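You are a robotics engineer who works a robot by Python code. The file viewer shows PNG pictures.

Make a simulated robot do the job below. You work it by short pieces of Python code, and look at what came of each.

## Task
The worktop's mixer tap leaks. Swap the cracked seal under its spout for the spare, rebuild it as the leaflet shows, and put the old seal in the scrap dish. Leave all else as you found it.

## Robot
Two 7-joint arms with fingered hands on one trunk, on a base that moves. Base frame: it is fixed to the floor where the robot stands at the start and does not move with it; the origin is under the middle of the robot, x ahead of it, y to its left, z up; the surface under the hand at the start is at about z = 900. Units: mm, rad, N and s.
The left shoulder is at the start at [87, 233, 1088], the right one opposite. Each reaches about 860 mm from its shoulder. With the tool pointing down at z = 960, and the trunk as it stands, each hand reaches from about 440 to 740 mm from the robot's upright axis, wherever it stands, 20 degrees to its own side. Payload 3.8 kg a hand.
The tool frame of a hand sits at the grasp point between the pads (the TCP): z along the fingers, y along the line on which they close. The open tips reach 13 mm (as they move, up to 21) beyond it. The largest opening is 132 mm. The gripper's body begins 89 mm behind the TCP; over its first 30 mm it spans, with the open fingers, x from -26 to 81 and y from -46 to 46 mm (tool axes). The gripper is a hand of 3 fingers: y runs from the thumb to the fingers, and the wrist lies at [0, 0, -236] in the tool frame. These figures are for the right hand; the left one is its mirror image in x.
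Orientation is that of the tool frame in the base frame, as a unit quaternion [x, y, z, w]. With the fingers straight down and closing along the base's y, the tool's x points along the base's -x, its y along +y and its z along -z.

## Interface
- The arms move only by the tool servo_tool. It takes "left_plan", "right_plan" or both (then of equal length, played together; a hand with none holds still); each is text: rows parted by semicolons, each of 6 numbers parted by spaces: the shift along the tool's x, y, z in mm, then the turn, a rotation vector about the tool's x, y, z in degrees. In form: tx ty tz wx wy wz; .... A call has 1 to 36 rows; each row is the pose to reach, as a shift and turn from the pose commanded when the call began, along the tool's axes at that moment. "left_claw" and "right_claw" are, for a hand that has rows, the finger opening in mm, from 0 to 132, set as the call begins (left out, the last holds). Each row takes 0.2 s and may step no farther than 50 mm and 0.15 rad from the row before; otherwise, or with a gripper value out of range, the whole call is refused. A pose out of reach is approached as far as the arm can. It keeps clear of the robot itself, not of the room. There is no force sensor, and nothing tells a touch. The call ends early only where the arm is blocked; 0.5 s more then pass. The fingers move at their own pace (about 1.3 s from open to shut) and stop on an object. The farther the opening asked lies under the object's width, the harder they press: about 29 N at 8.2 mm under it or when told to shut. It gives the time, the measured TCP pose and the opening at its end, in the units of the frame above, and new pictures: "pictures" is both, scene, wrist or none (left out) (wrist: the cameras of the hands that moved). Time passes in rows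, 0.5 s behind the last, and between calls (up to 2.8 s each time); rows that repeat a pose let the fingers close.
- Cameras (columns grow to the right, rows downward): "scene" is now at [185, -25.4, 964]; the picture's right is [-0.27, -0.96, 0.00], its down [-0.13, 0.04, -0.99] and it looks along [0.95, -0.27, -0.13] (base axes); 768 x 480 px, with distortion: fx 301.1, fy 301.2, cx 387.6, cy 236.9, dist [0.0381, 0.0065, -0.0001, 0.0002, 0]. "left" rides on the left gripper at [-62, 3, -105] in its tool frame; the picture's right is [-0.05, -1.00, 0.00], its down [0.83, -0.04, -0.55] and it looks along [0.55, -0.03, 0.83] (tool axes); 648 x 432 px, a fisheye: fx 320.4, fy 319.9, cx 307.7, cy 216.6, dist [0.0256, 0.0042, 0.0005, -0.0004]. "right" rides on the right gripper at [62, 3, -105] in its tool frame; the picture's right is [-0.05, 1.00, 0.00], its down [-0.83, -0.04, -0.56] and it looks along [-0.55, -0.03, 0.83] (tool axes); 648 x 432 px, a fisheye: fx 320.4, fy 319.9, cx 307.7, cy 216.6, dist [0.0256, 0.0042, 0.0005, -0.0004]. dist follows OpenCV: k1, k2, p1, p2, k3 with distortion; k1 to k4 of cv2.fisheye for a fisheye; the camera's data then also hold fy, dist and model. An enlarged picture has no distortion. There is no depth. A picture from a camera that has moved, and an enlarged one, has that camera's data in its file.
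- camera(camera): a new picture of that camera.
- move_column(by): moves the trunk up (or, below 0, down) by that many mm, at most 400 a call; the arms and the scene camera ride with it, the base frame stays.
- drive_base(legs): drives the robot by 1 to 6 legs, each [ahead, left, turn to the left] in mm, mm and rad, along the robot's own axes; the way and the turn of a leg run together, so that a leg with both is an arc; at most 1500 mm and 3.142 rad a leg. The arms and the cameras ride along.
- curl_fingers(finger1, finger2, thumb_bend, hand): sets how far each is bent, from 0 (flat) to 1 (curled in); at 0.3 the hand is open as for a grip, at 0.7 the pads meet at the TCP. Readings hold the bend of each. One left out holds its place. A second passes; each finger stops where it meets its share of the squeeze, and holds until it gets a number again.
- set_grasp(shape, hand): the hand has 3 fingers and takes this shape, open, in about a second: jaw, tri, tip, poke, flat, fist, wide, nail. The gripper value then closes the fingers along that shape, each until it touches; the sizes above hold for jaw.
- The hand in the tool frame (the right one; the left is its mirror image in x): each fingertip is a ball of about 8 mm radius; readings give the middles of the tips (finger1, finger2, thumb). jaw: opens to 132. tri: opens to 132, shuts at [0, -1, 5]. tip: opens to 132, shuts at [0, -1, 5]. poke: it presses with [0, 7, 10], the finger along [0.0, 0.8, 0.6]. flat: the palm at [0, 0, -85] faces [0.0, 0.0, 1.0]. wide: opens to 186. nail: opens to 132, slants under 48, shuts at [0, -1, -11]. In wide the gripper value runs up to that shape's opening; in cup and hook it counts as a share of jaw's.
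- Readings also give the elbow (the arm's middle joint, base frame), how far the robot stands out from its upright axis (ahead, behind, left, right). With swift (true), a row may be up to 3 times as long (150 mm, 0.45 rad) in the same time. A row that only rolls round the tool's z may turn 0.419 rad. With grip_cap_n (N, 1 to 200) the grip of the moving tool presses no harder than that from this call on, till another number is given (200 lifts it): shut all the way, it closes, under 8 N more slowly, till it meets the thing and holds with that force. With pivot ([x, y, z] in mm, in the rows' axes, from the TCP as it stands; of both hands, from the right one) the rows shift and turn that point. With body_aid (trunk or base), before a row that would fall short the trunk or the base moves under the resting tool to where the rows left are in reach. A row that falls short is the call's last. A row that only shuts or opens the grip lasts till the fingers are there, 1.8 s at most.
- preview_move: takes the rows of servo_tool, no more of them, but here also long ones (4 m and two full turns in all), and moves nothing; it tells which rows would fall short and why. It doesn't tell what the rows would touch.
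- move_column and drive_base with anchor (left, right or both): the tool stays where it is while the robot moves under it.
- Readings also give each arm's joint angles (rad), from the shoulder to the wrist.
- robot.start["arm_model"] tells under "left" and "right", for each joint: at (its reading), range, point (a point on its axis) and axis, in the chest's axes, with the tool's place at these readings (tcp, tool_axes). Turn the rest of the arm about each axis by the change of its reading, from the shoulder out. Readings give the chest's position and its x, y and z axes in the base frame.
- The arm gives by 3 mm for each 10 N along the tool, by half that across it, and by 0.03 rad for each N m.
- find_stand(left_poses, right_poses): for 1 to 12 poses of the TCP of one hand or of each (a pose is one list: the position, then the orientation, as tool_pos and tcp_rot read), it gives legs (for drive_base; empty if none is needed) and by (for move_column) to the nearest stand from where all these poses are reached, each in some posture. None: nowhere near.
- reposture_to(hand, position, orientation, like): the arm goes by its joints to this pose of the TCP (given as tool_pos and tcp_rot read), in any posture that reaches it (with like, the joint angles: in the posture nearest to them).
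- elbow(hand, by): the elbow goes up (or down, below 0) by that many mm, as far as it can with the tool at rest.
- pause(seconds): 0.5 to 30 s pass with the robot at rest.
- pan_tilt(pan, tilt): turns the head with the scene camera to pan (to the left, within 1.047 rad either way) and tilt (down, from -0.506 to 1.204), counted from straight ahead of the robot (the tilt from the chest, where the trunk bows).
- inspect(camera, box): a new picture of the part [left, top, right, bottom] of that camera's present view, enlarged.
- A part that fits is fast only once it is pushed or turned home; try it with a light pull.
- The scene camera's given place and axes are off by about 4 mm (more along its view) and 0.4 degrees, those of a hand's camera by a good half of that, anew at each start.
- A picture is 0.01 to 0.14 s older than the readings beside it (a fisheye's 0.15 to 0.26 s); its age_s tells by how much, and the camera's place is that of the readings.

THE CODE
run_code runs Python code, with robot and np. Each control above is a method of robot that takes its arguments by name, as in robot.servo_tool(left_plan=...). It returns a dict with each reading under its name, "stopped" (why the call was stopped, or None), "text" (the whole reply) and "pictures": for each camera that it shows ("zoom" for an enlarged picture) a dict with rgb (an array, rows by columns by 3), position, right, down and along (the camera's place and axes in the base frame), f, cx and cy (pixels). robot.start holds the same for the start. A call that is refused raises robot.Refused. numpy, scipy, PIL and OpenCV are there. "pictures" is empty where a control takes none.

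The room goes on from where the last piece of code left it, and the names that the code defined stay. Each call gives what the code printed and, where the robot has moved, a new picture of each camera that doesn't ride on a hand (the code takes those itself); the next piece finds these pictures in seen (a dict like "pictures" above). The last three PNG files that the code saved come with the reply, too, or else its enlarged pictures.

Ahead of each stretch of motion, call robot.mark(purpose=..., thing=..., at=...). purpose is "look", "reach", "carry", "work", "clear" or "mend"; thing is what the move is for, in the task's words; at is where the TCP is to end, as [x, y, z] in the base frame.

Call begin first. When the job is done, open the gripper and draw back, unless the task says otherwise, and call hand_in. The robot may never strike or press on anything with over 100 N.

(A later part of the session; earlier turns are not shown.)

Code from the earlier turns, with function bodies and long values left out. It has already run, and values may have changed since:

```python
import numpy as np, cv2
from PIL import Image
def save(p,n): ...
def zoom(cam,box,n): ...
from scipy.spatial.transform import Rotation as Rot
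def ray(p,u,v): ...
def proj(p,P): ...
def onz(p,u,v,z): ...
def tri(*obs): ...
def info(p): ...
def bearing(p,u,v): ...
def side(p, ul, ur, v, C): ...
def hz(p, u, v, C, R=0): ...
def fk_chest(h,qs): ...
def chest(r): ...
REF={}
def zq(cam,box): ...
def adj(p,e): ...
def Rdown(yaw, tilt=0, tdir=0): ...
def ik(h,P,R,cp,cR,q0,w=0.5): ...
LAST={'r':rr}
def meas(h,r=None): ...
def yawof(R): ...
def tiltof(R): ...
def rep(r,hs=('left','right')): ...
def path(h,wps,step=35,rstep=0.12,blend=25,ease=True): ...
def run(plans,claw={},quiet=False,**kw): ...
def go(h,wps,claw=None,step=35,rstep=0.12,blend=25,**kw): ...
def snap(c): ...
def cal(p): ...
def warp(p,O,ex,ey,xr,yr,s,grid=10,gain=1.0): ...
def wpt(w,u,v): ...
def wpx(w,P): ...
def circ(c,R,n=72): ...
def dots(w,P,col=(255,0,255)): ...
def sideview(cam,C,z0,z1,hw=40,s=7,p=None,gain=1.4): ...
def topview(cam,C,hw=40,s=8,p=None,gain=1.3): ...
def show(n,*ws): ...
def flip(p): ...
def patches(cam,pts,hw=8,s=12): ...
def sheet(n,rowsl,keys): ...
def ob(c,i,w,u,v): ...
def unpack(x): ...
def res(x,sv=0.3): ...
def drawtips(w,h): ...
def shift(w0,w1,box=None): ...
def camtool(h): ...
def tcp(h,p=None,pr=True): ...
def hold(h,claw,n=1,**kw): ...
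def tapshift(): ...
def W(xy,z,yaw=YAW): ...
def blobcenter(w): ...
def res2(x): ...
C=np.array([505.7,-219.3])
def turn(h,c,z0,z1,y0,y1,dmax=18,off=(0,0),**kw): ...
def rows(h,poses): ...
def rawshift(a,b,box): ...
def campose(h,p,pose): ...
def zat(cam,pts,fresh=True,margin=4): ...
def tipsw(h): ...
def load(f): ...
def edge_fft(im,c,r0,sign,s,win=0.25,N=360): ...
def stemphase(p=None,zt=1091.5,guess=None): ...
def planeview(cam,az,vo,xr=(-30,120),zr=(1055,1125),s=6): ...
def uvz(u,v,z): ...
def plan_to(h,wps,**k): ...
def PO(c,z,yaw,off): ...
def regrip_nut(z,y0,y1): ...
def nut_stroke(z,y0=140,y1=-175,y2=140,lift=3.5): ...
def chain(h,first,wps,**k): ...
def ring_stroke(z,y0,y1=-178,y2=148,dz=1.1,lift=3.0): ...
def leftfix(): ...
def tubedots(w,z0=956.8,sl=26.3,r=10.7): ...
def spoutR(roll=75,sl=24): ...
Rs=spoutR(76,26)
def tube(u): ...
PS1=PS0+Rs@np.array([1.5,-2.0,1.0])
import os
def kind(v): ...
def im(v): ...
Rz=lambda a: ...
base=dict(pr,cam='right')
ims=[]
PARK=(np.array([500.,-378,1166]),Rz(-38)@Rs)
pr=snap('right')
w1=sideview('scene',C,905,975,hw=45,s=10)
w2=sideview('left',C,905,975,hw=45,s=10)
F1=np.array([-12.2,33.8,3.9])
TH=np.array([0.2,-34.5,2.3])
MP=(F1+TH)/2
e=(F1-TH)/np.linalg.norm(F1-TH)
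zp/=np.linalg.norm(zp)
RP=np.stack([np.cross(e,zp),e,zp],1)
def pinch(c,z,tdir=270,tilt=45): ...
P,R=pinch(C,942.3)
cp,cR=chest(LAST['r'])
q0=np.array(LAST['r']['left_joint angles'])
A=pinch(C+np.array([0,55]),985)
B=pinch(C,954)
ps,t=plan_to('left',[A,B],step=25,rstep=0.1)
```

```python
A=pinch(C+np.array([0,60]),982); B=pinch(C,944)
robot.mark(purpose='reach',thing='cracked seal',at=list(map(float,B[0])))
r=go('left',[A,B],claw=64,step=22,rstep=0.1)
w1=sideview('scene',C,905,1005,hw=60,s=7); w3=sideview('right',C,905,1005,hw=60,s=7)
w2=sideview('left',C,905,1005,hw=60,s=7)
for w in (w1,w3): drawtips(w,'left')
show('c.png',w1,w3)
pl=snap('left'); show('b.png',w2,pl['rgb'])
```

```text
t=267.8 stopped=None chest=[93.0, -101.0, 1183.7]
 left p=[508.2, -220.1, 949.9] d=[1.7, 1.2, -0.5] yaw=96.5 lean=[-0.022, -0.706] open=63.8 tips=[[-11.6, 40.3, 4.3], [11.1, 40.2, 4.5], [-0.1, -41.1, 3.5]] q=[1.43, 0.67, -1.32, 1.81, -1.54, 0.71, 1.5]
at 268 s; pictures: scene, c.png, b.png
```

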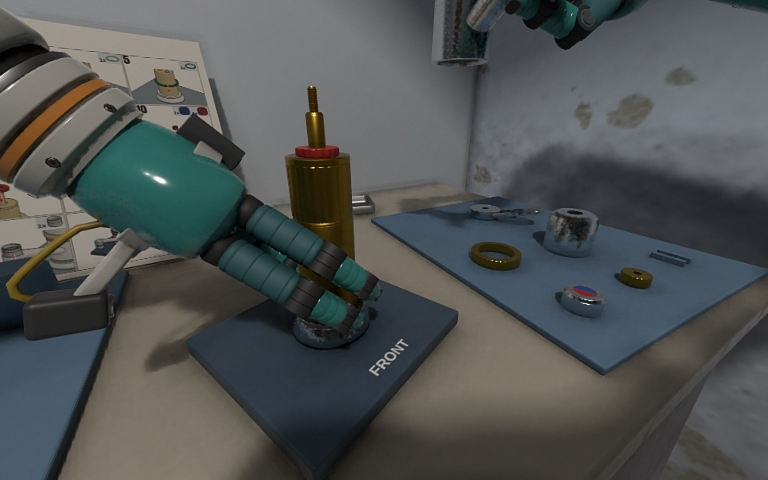

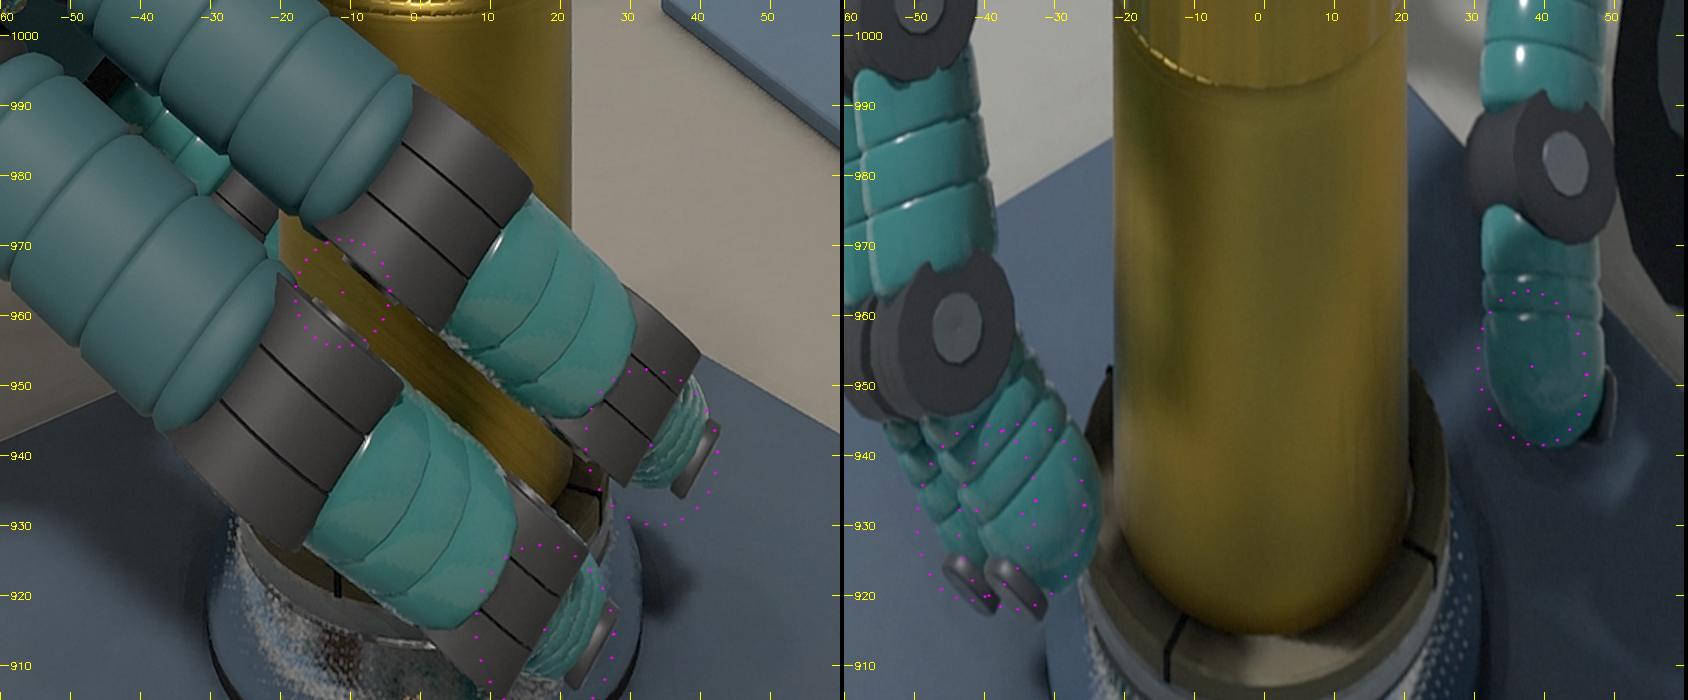

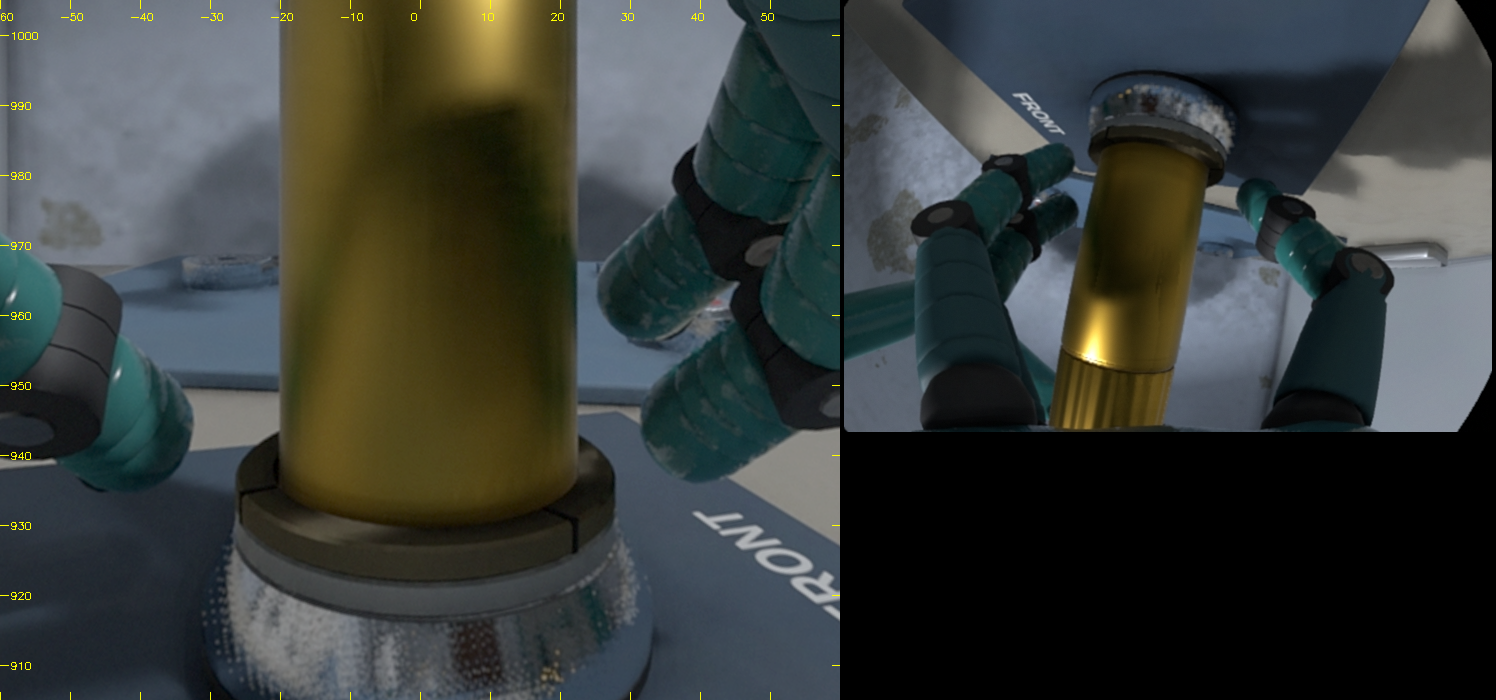

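```python
CL=C+np.array([-1.2,0]); ZS=940.3
r=run({'left':[pinch(CL,941.5),pinch(CL,ZS)]},quiet=True)
wa=sideview('left',C,915,975,hw=50,s=9)
r=hold('left',49,n=3)
w2=sideview('left',C,915,975,hw=50,s=9); w3=sideview('right',C,905,1005,hw=60,s=7); w1=sideview('scene',C,905,1005,hw=60,s=7)
show('b.png',wa,w2); show('c.png',w1,w3)
```

```text
t=270.1 stopped=None chest=[93.0, -101.1, 1183.7]
 left p=[506.7, -218.8, 947.7] d=[1.4, 2.5, 1.0] yaw=96.4 lean=[-0.024, -0.705] open=46.4 tips=[[-12.2, 33.5, 5.1], [12.0, 28.9, 4.5], [0.1, -32.3, 3.8]] q=[1.42, 0.68, -1.32, 1.81, -1.54, 0.71, 1.5]
at 270 s; pictures: scene, b.png, c.png
```

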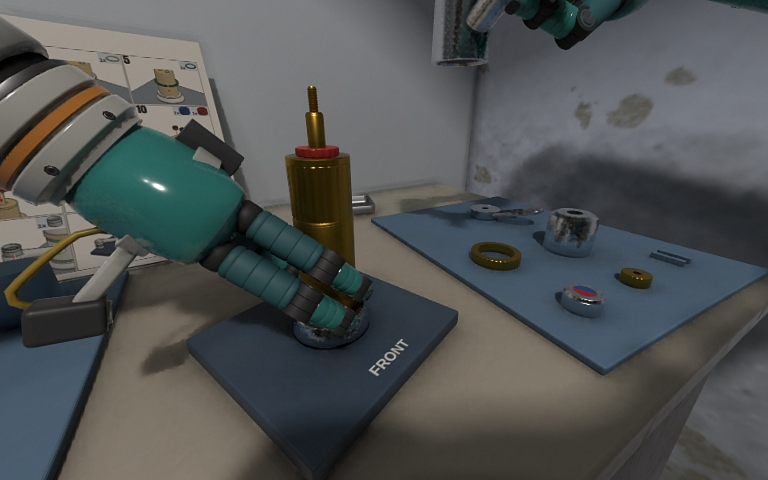

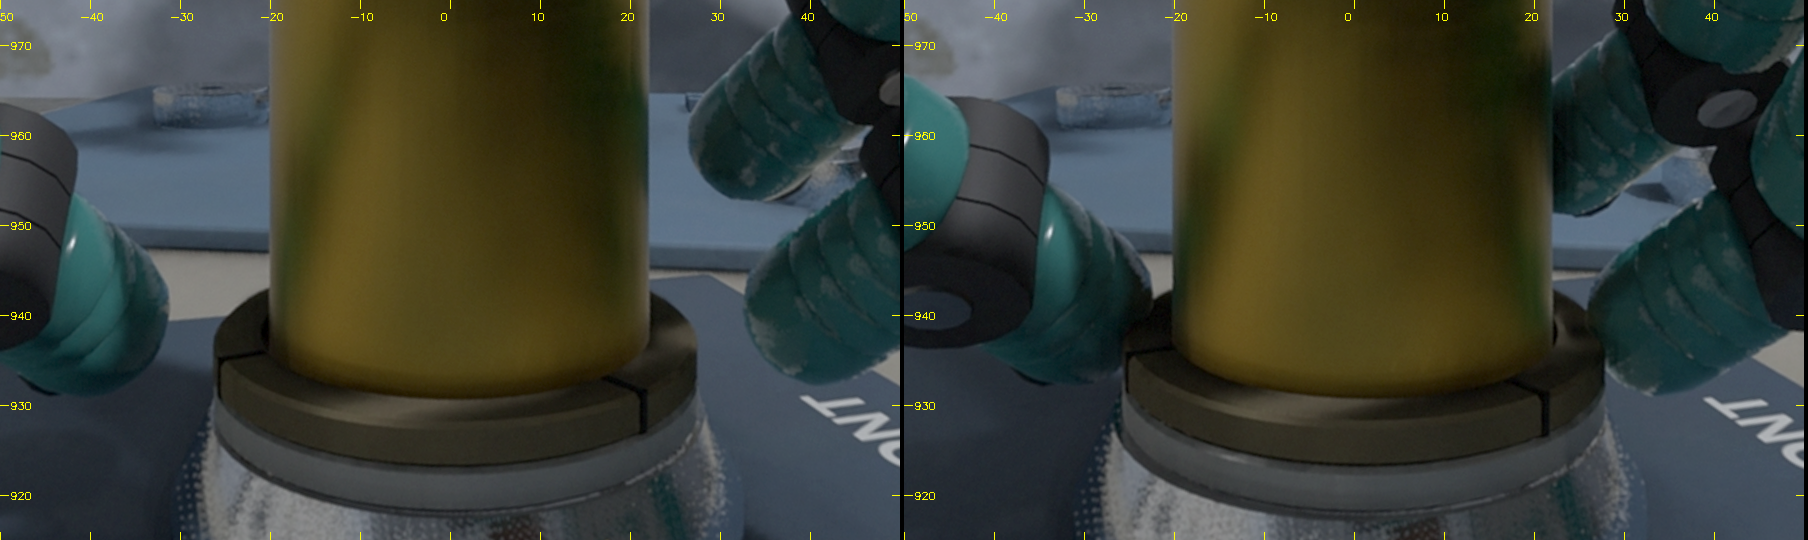

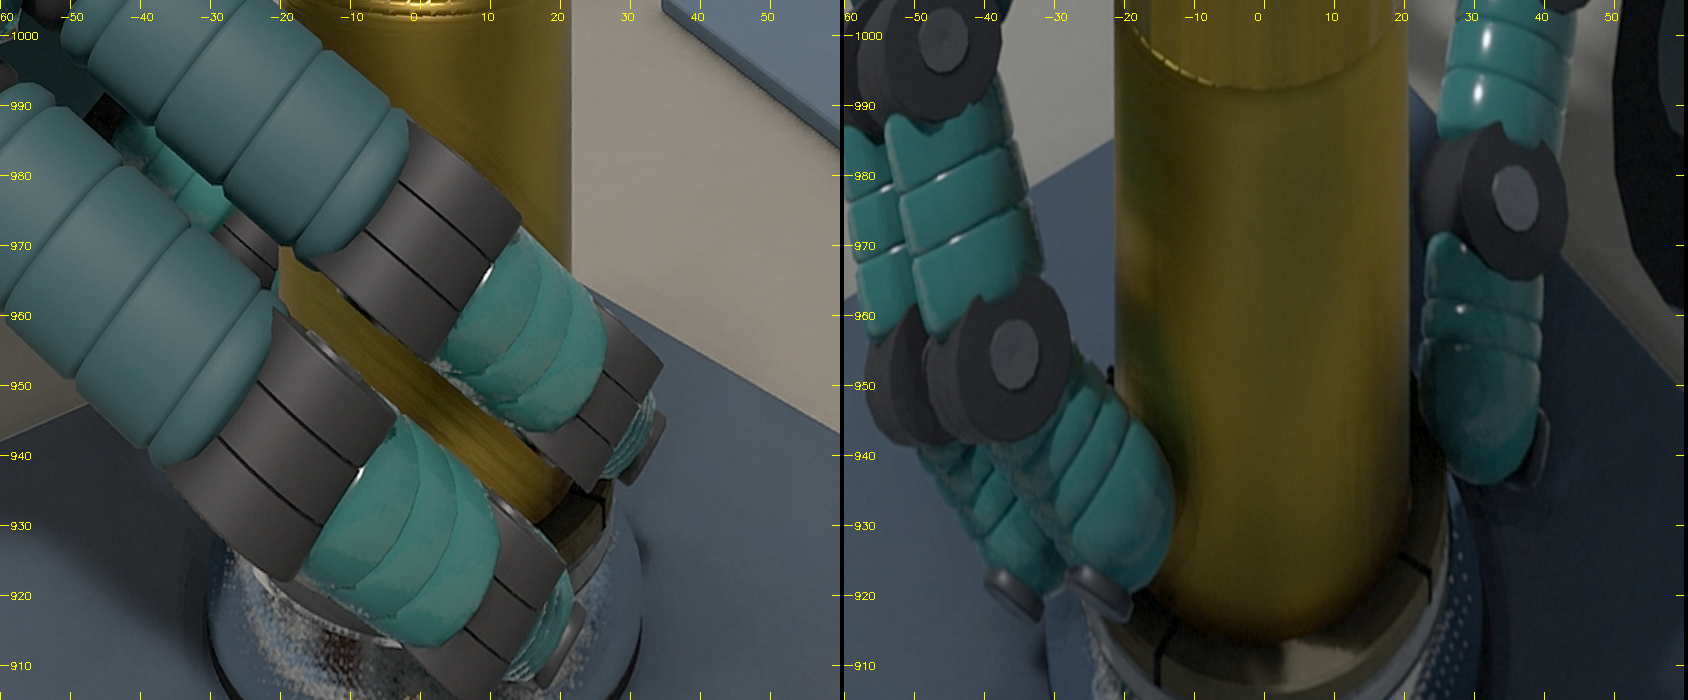

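```python
robot.mark(purpose='work',thing='cracked seal',at=list(map(float,pinch(CL,1110)[0])))
r=run({'left':[pinch(CL,ZS+z) for z in (1.5,4.5,8)]})
w2=sideview('left',C,915,975,hw=50,s=9); w3=sideview('right',C,905,1005,hw=60,s=7); w1=sideview('scene',C,905,1005,hw=60,s=7)
show('b.png',w2); show('c.png',w1,w3)
```

```text
t=271.2 stopped=None chest=[93.0, -101.1, 1183.7]
 left p=[506.7, -220.4, 955.3] d=[1.4, 0.9, 0.6] yaw=96.5 lean=[-0.022, -0.706] open=48.0 tips=[[-11.8, 32.7, 5.6], [12.0, 32.1, 4.8], [-0.2, -32.5, 4.2]] q=[1.43, 0.68, -1.31, 1.82, -1.53, 0.72, 1.5]
at 271 s; pictures: scene, b.png, c.png
```

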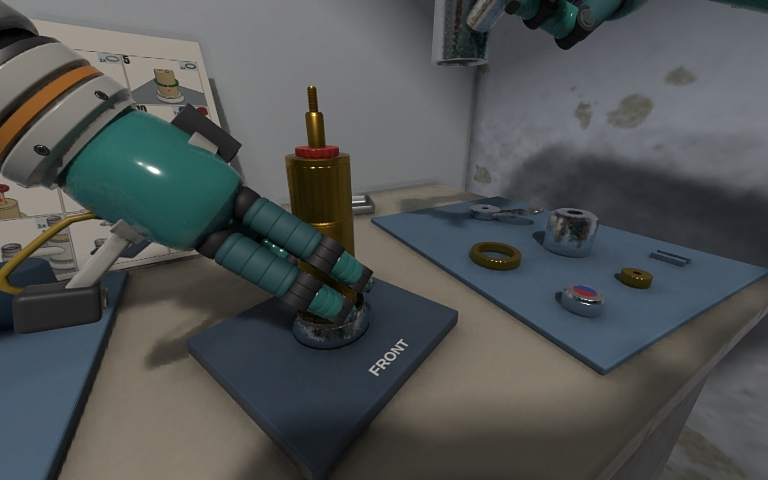

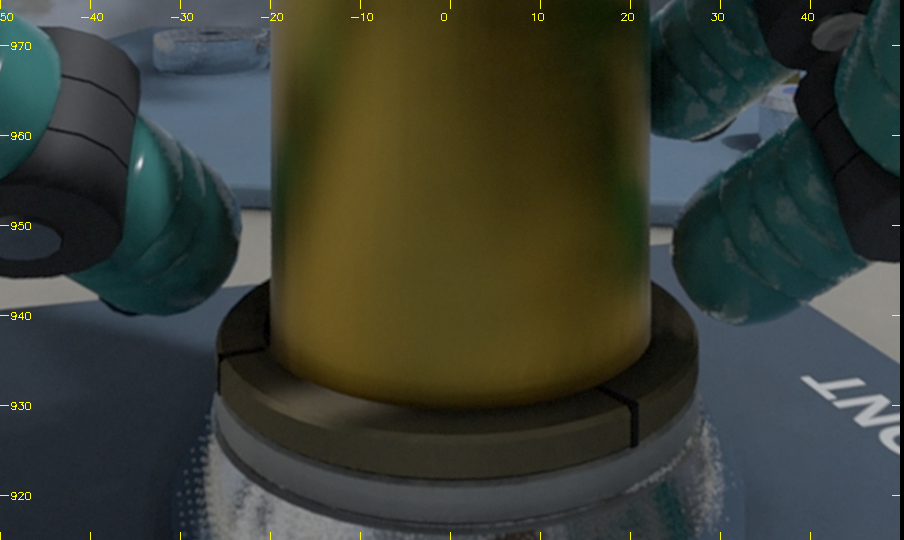

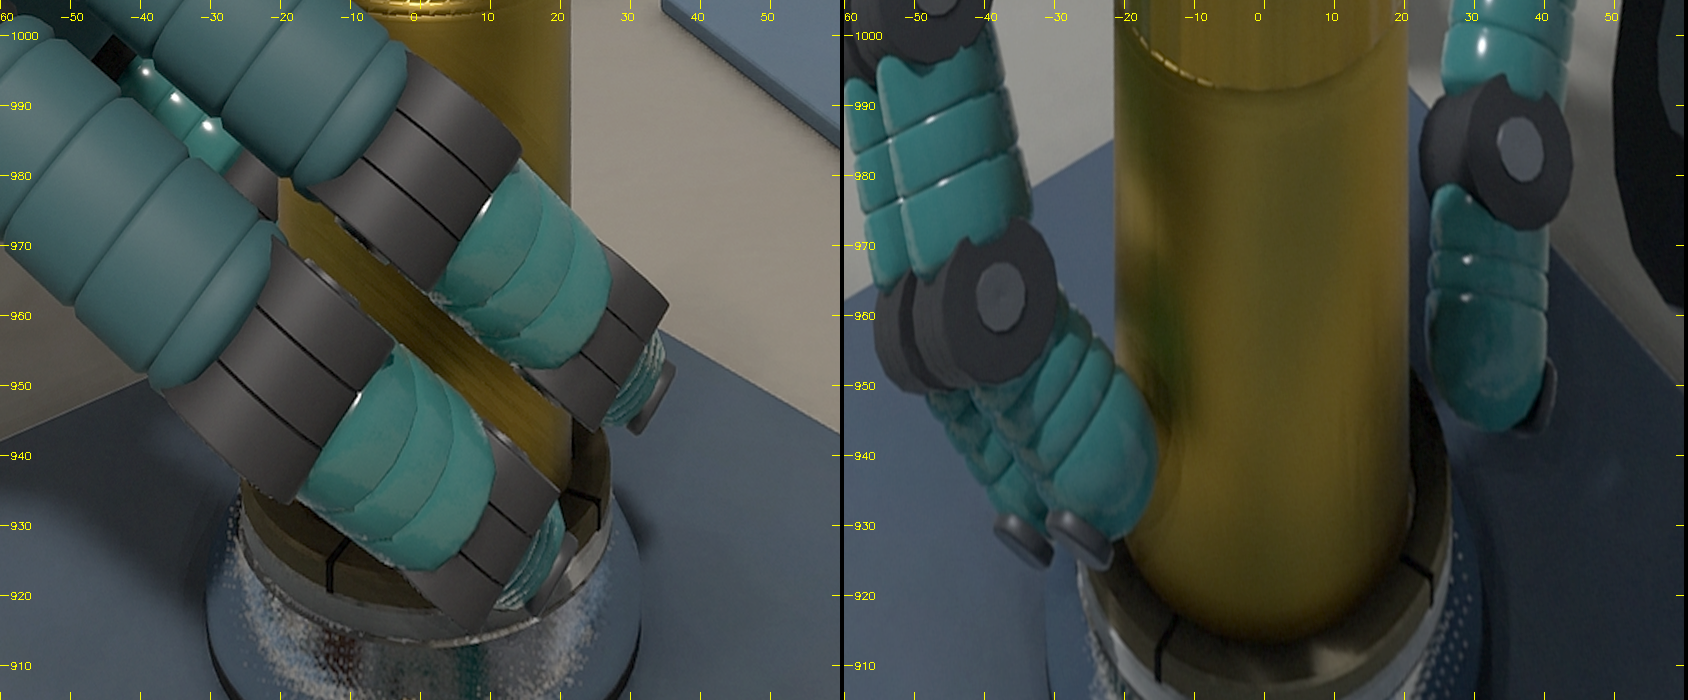

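```python
wl=sideview('left',C,920,970,hw=48,s=14,gain=2.0); wr=sideview('right',C,905,975,hw=55,s=12,gain=2.0)
for w in (wl,wr):
    for t in tipsw('left'):
        d=t-w['p']['position']; d/=np.linalg.norm(d); a=np.cross(d,[0,0,1.]); a/=np.linalg.norm(a); b=np.cross(d,a)
        dots(w,[t+8.5*(a*np.cos(k)+b*np.sin(k)) for k in np.linspace(0,6.28,40)]+[t])
    dots(w,circ(np.r_[C,941.5],26.3),(0,255,255))
show('b.png',wl); show('c.png',wr)
print([t.round(1) for t in tipsw('left')])
```

```text
[array([ 470.9, -220.7,  947.2]), array([ 475.8, -236.7,  964.2]), array([ 537.1, -220.6,  947. ])]
at 271 s; pictures: b.png, c.png
```

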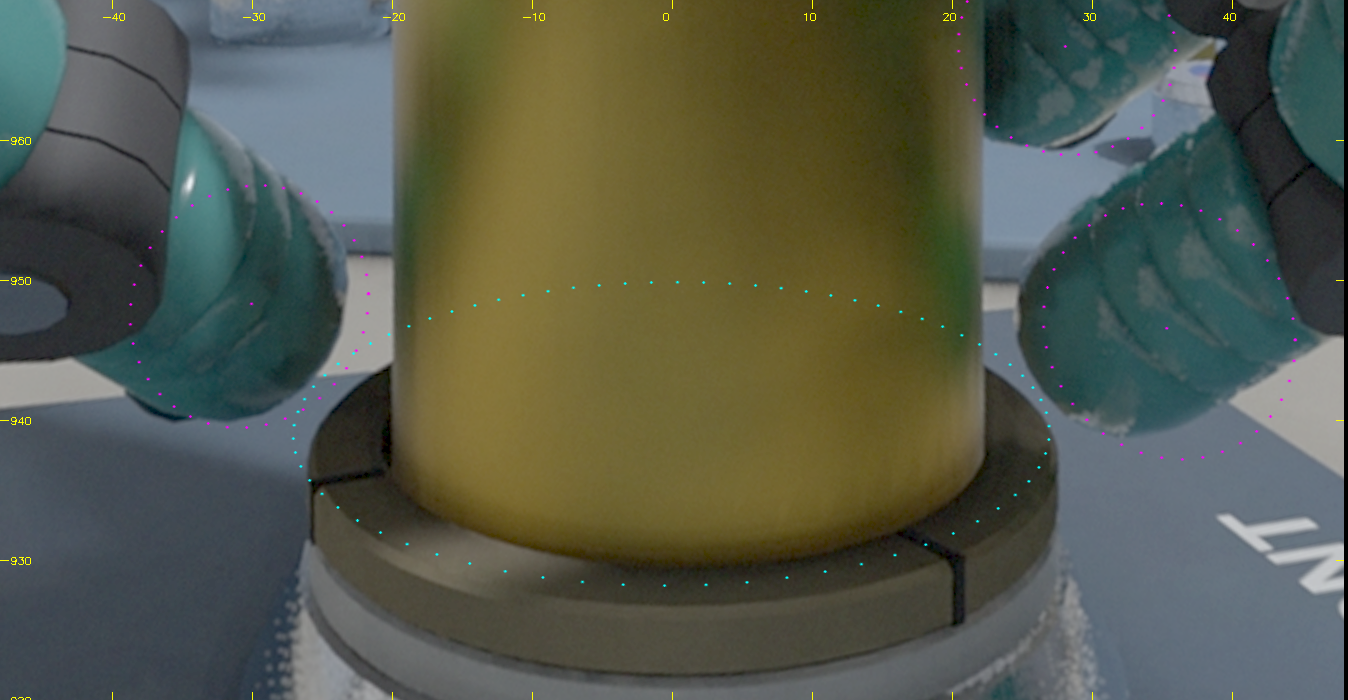

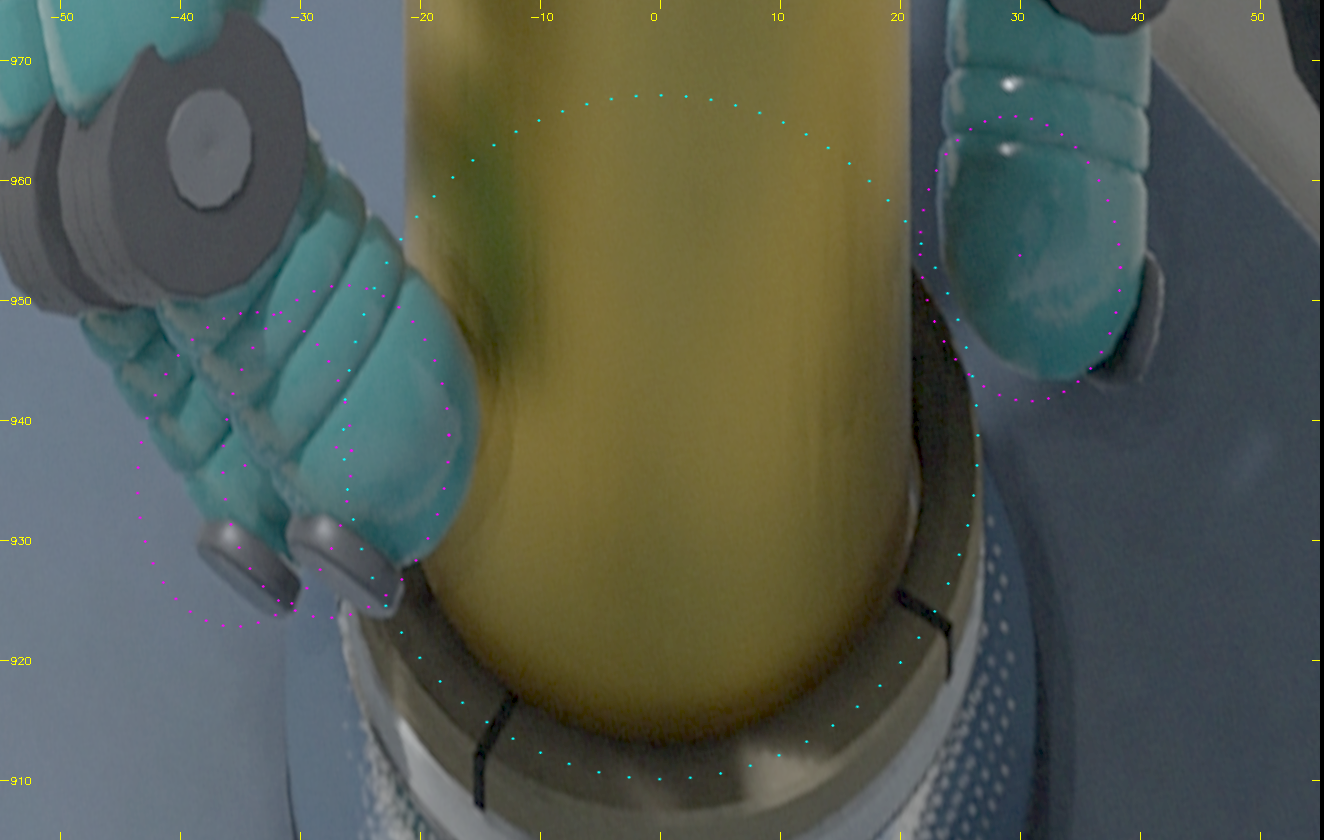

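```python
CL=C+np.array([-1.7,0]); ZS=938.0
robot.mark(purpose='mend',thing='cracked seal',at=list(map(float,pinch(CL,ZS)[0])))
r=run({'left':[pinch(CL,z) for z in (947,942,ZS+0.8,ZS)]},{'left':58},quiet=True)
wa=sideview('left',C,915,975,hw=50,s=9,gain=1.9)
r=hold('left',49.5,n=3)
w2=sideview('left',C,915,975,hw=50,s=9,gain=1.9); w3=sideview('right',C,905,1005,hw=60,s=7); w1=sideview('scene',C,905,1005,hw=60,s=7)
show('b.png',wa,w2); show('c.png',w1,w3)
```

```text
t=273.6 stopped=None chest=[93.0, -101.1, 1183.7]
 left p=[505.5, -220.4, 944.6] d=[0.7, 0.9, 0.2] yaw=96.5 lean=[-0.022, -0.706] open=49.4 tips=[[-11.7, 32.7, 4.6], [11.9, 33.1, 5.6], [0.4, -33.7, 3.7]] q=[1.42, 0.67, -1.32, 1.82, -1.55, 0.71, 1.5]
at 274 s; pictures: scene, b.png, c.png
```

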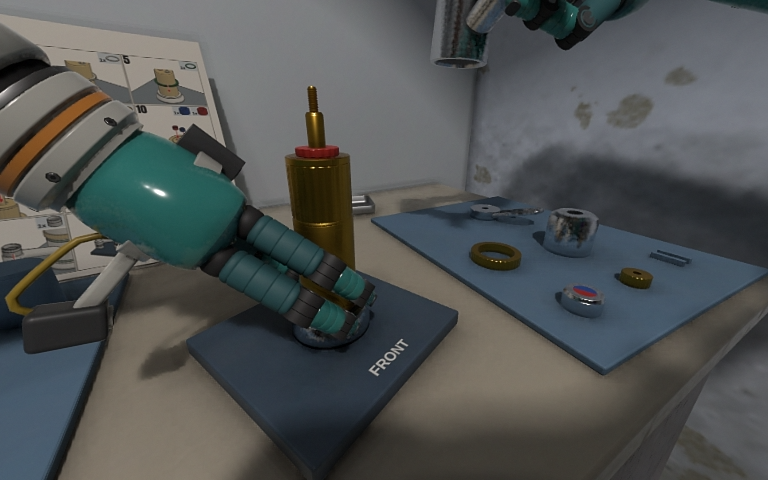

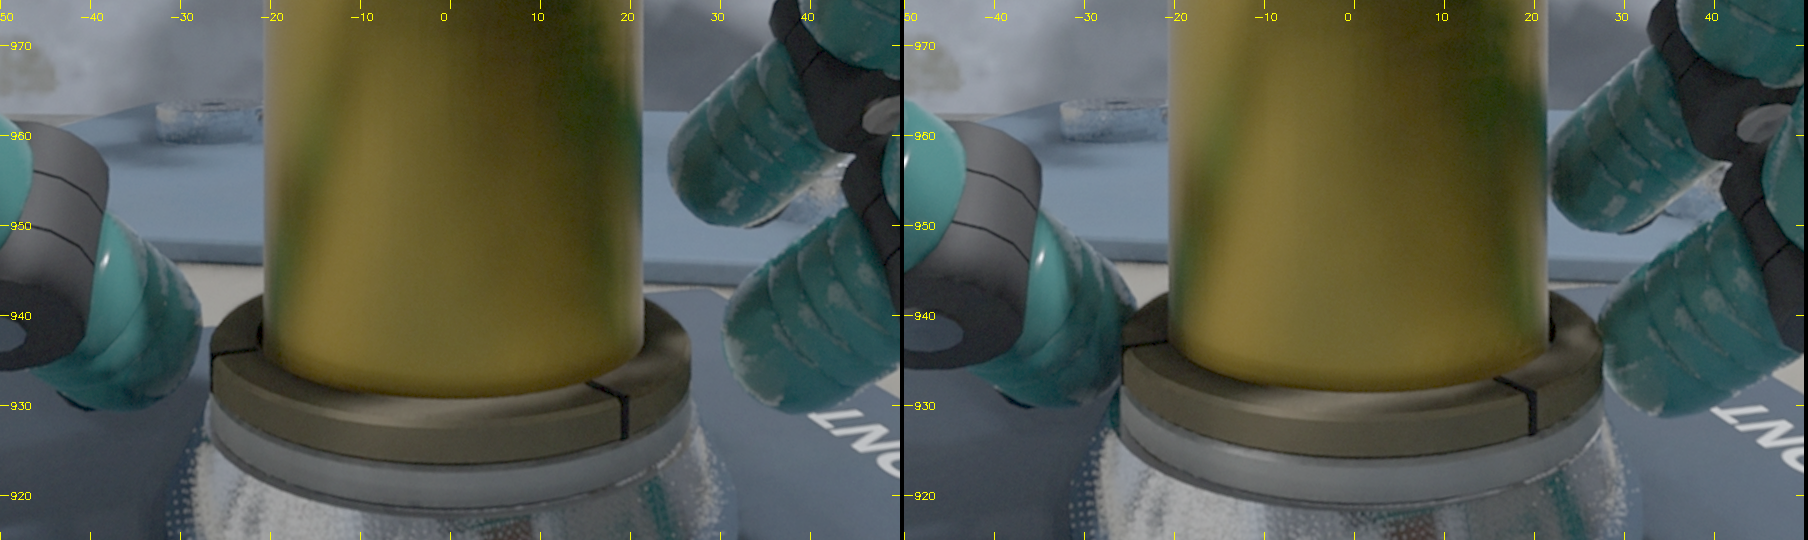

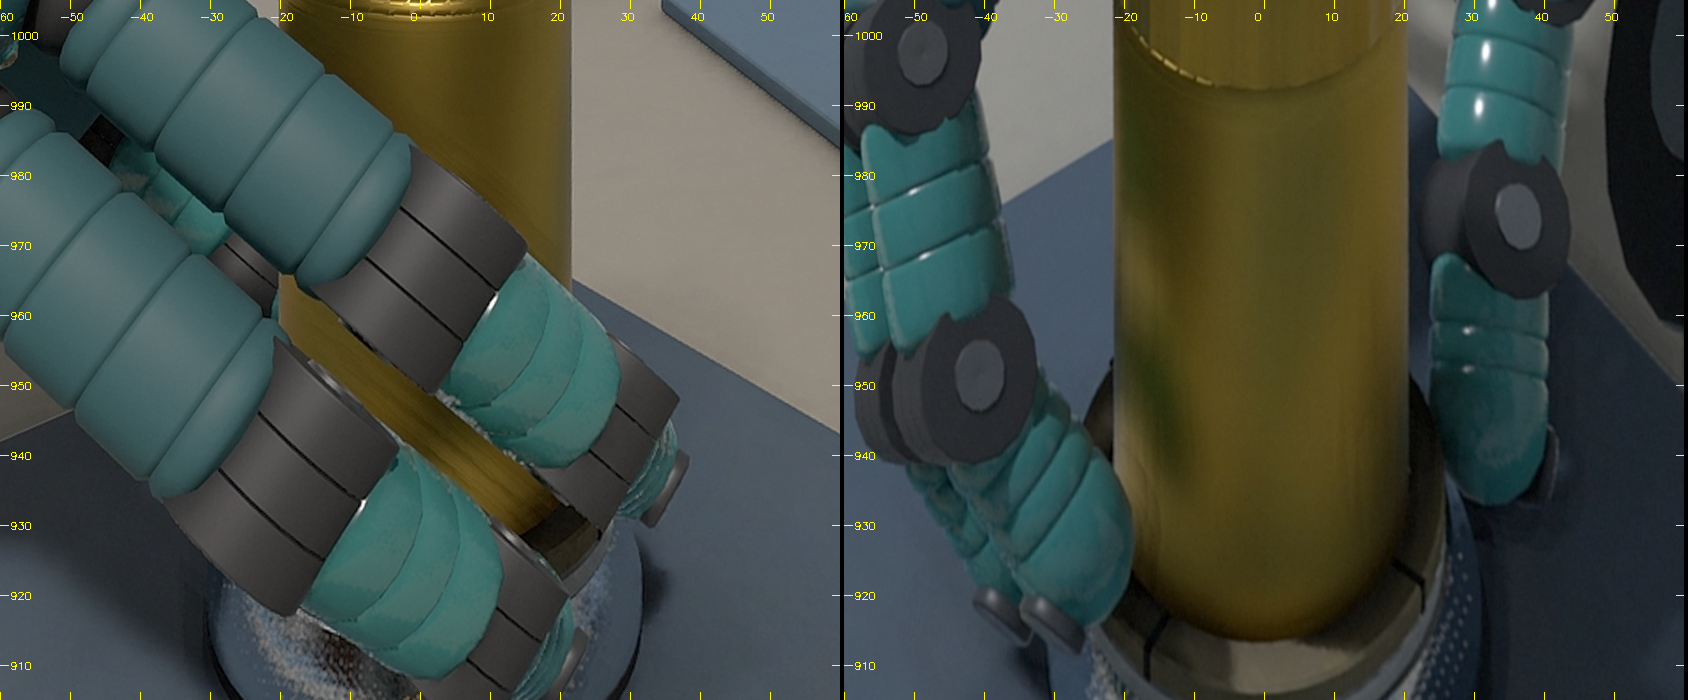

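```python
ZS=938.6; CL=C+np.array([-1.2,0])
r=run({'left':[pinch(CL,ZS)]*3},{'left':45},grip_cap_n=5)
print(r['right_opening'],r['right_fingertips'])
w2=sideview('left',C,915,975,hw=50,s=9,gain=1.9); w3=sideview('right',C,905,1005,hw=60,s=7)
show('b.png',w2,w3)
```

```text
t=274.8 stopped=None chest=[93.1, -101.0, 1183.7]
 left p=[505.9, -220.7, 946.6] d=[0.6, 0.6, 1.6] yaw=96.5 lean=[-0.022, -0.706] open=44.8 tips=[[-11.6, 33.0, 4.3], [11.6, 27.8, 3.8], [0.0, -31.7, 3.7]] q=[1.42, 0.67, -1.32, 1.82, -1.55, 0.71, 1.5]
16.9 [[12.4, 14.1, 4.0], [-11.8, 13.9, 4.2], [-0.2, -17.3, 4.1]]
at 275 s; pictures: scene, b.png
```

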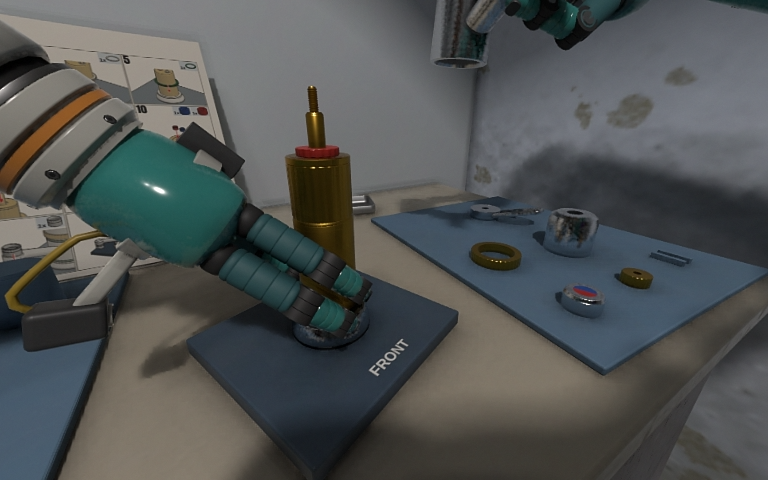

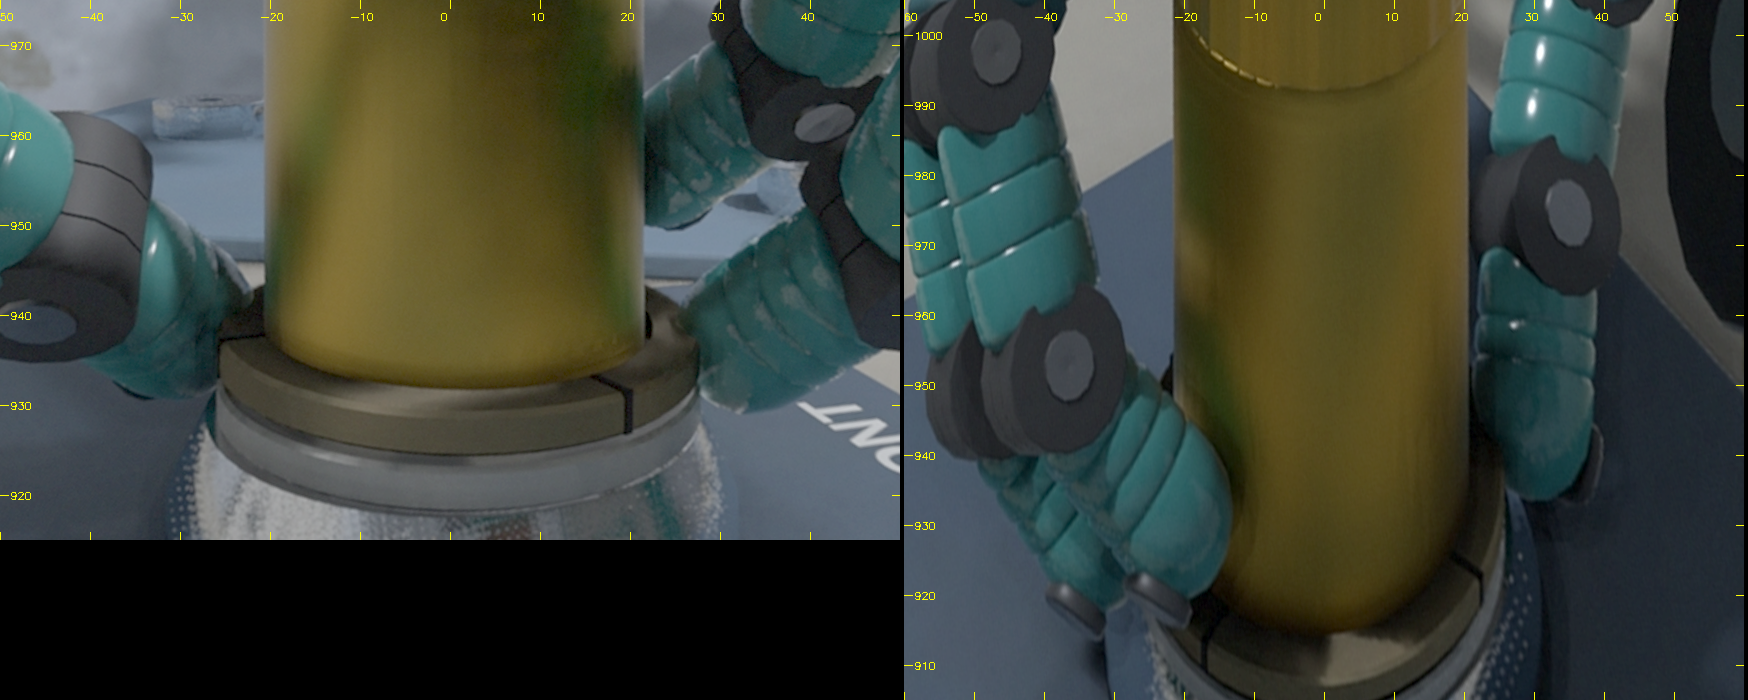

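```python
robot.mark(purpose='work',thing='cracked seal',at=list(map(float,pinch(CL,1110)[0])))
r=run({'left':[pinch(CL,ZS+z) for z in (2,6,10)]})
w2=sideview('left',C,915,975,hw=50,s=9,gain=1.9); w3=sideview('right',C,905,1005,hw=60,s=7)
show('b.png',w2,w3)
```

```text
t=275.9 stopped=None chest=[93.0, -101.0, 1183.7]
 left p=[506.4, -219.9, 955.5] d=[1.1, 1.4, 0.5] yaw=96.4 lean=[-0.025, -0.704] open=45.1 tips=[[-11.6, 33.0, 4.3], [12.7, 28.5, 3.8], [-0.5, -31.4, 4.3]] q=[1.43, 0.68, -1.31, 1.82, -1.53, 0.72, 1.51]
at 276 s; pictures: scene, b.png
```

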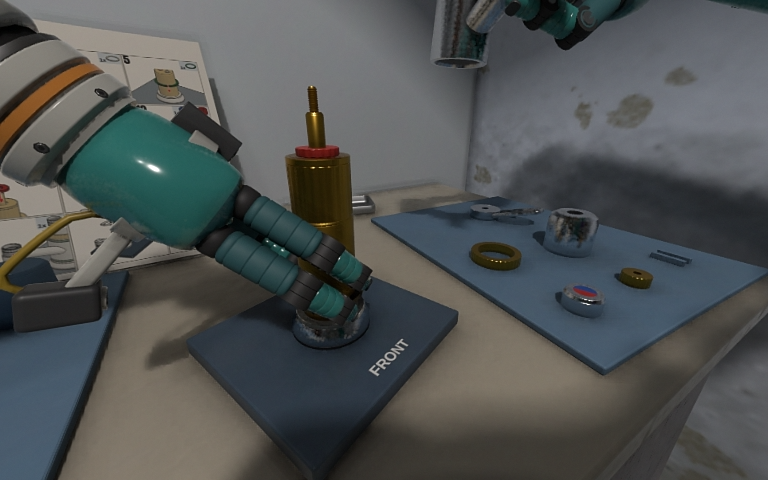

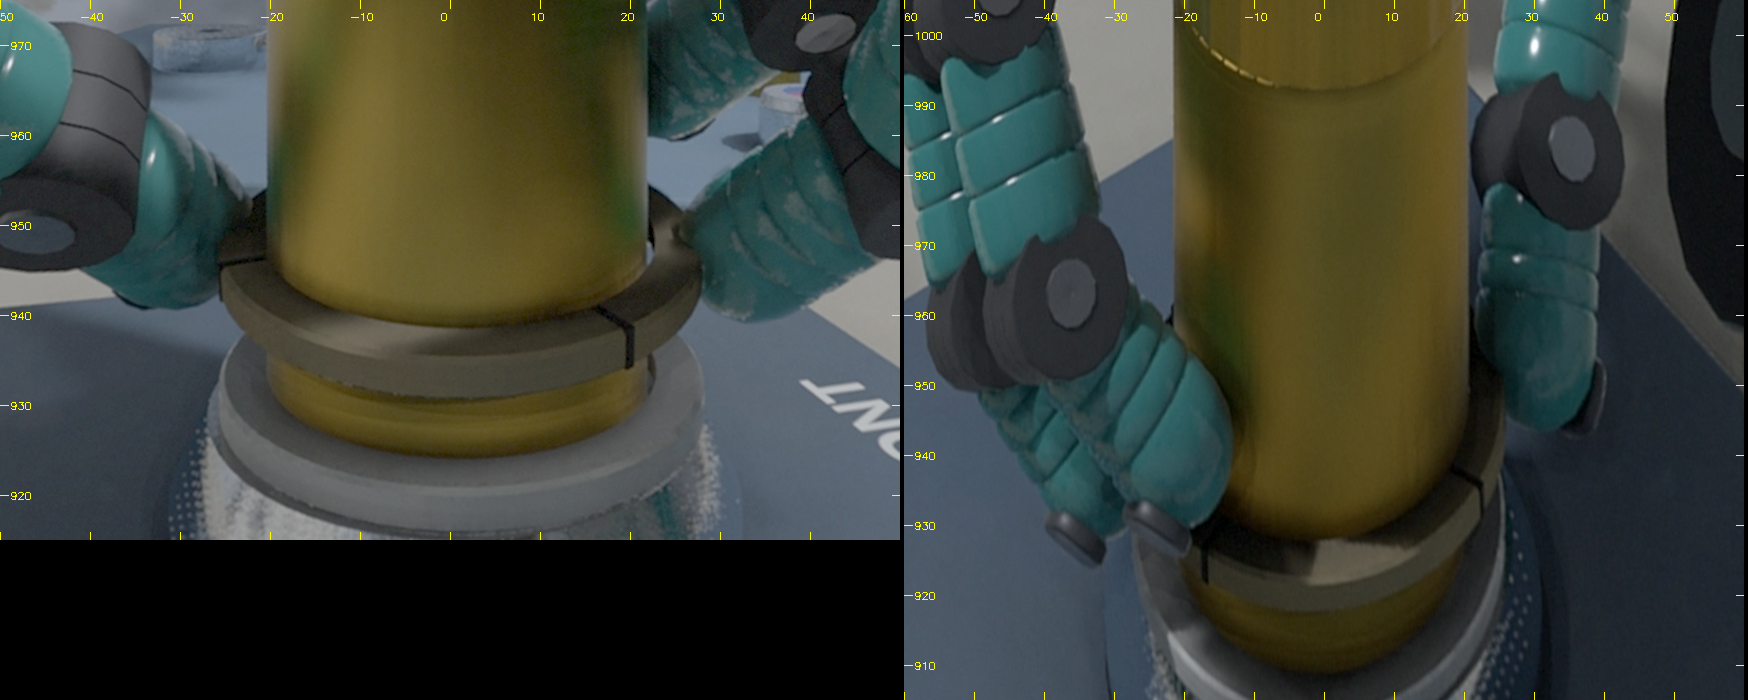

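```python
w1=sideview('scene',C,912,972,hw=42,s=12,gain=2.0); w3=sideview('right',C,905,975,hw=36,s=12,gain=2.0)
show('b.png',w1,w3)
tcp('left')
```

```text
true left [505.11, -221.29, 954.78] d [-0.19, 0.05, -0.22] yaw 96.37 lean [-0.0245, -0.7052]
at 276 s; pictures: b.png
```

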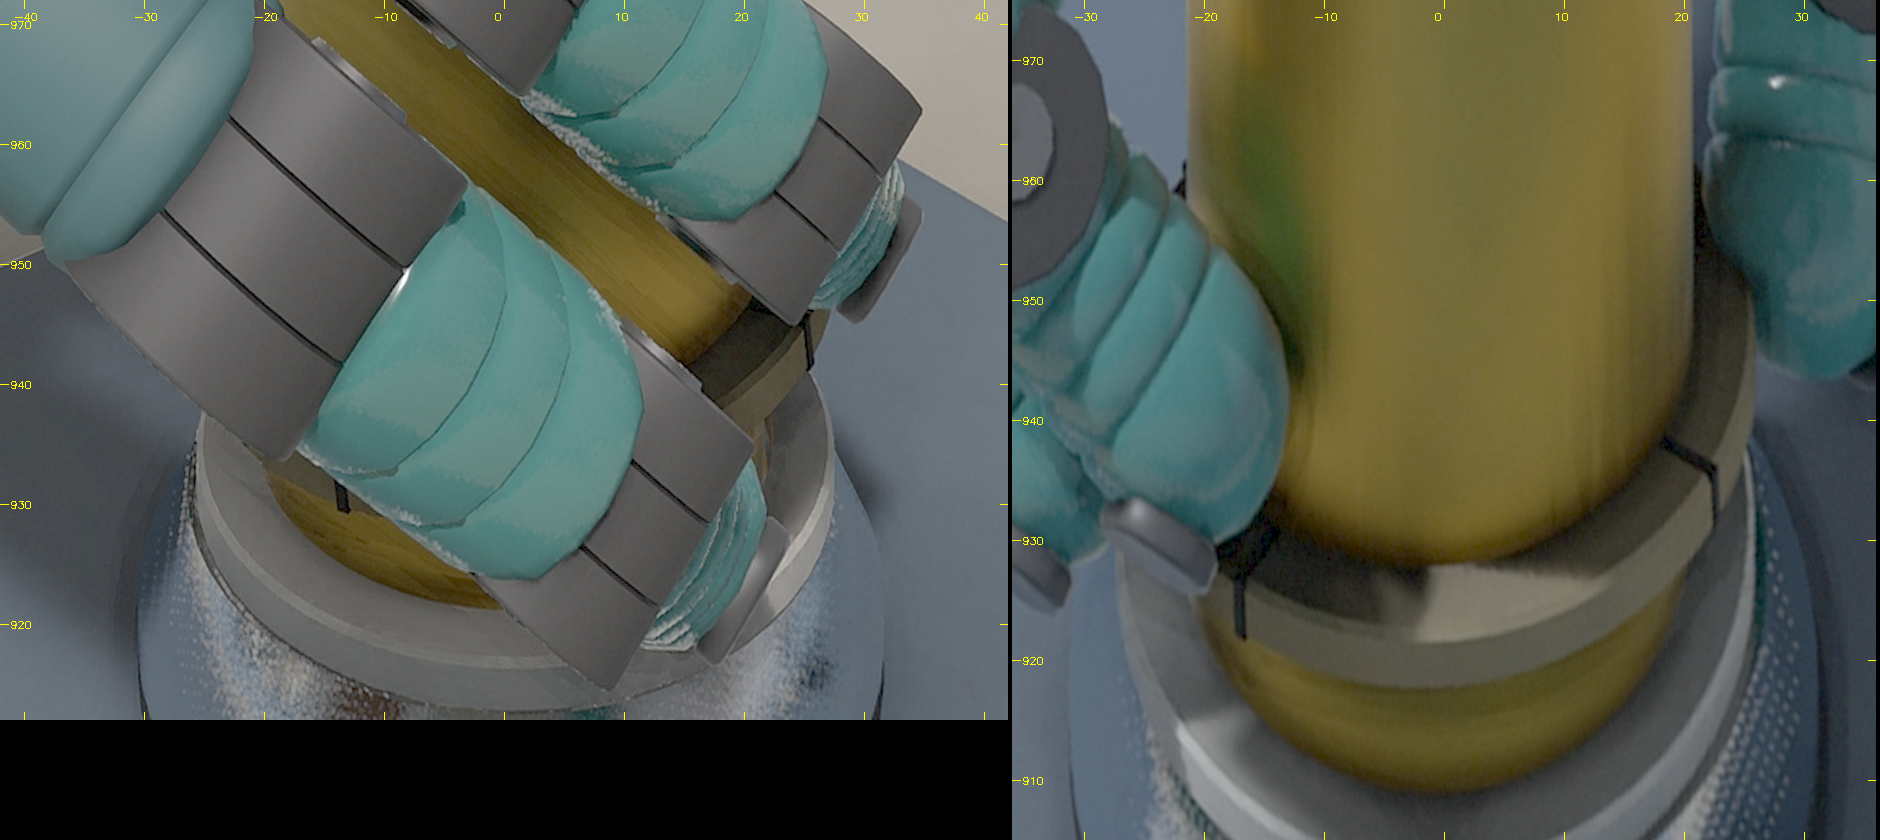

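```python
CL=C+np.array([-0.7,0.6])
r=run({'left':[pinch(CL,ZS+z) for z in (11,15,21,27,30)]})
zc=ZS+30
w2=sideview('left',C,zc-25,zc+25,hw=45,s=9,gain=1.9); w3=sideview('right',C,zc-35,zc+25,hw=45,s=8,gain=1.9); w1=sideview('scene',C,zc-35,zc+25,hw=40,s=7,gain=1.9)
show('b.png',w2,w3,w1)
```

```text
t=277.4 stopped=None chest=[92.9, -101.1, 1183.7]
 left p=[507.2, -219.7, 974.3] d=[1.4, 1.0, -0.7] yaw=96.5 lean=[-0.022, -0.706] open=45.3 tips=[[-12.1, 33.0, 5.5], [12.0, 28.7, 5.5], [0.0, -30.9, 3.9]] q=[1.46, 0.7, -1.29, 1.83, -1.5, 0.75, 1.51]
at 277 s; pictures: scene
```

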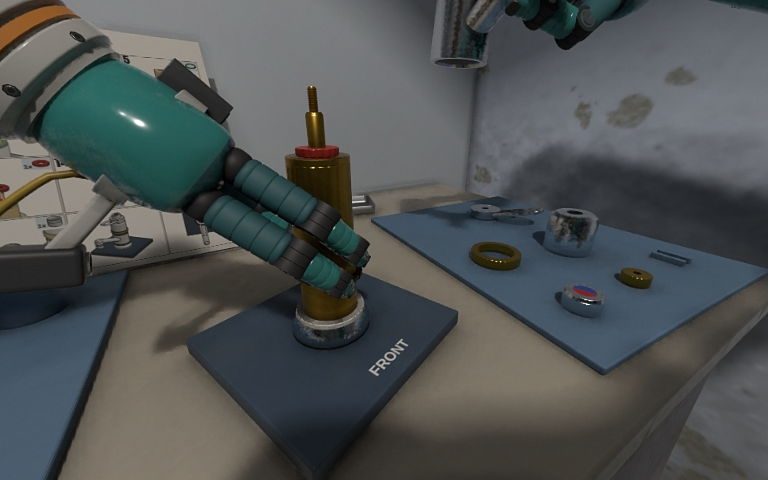

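```python
show('d1.png',w2,w3,w1); print(os.path.getsize('d1.png'), os.path.getmtime('b.png'), os.path.getmtime('d1.png'), len(os.listdir('pics')))
```

```text
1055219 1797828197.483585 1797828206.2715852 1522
at 277 s; pictures: none, as the robot has not moved
```

```python
print(os.getcwd(), os.listdir('.')[:50]); import subprocess; print(subprocess.run('du -sh . pics; df -h .',shell=True,capture_output=True,text=True).stdout)
```

```text
/workdir/runs/start0 ['now.json', '.link', 'r.png', '.new', 'a.png', '.mark', 'c.png', 'z0.png', '.shown', 'z3.png', 'z1.png', 'l.png', 'printed.txt', 'ref.pkl', 'pics', 'd1.png', 'z2.png', 'b.png']
494M	.
Filesystem      Size  Used Avail Use% Mounted on
/dev/vda        252G  1.9G   80G   3% /
at 277 s; pictures: none, as the robot has not moved
```

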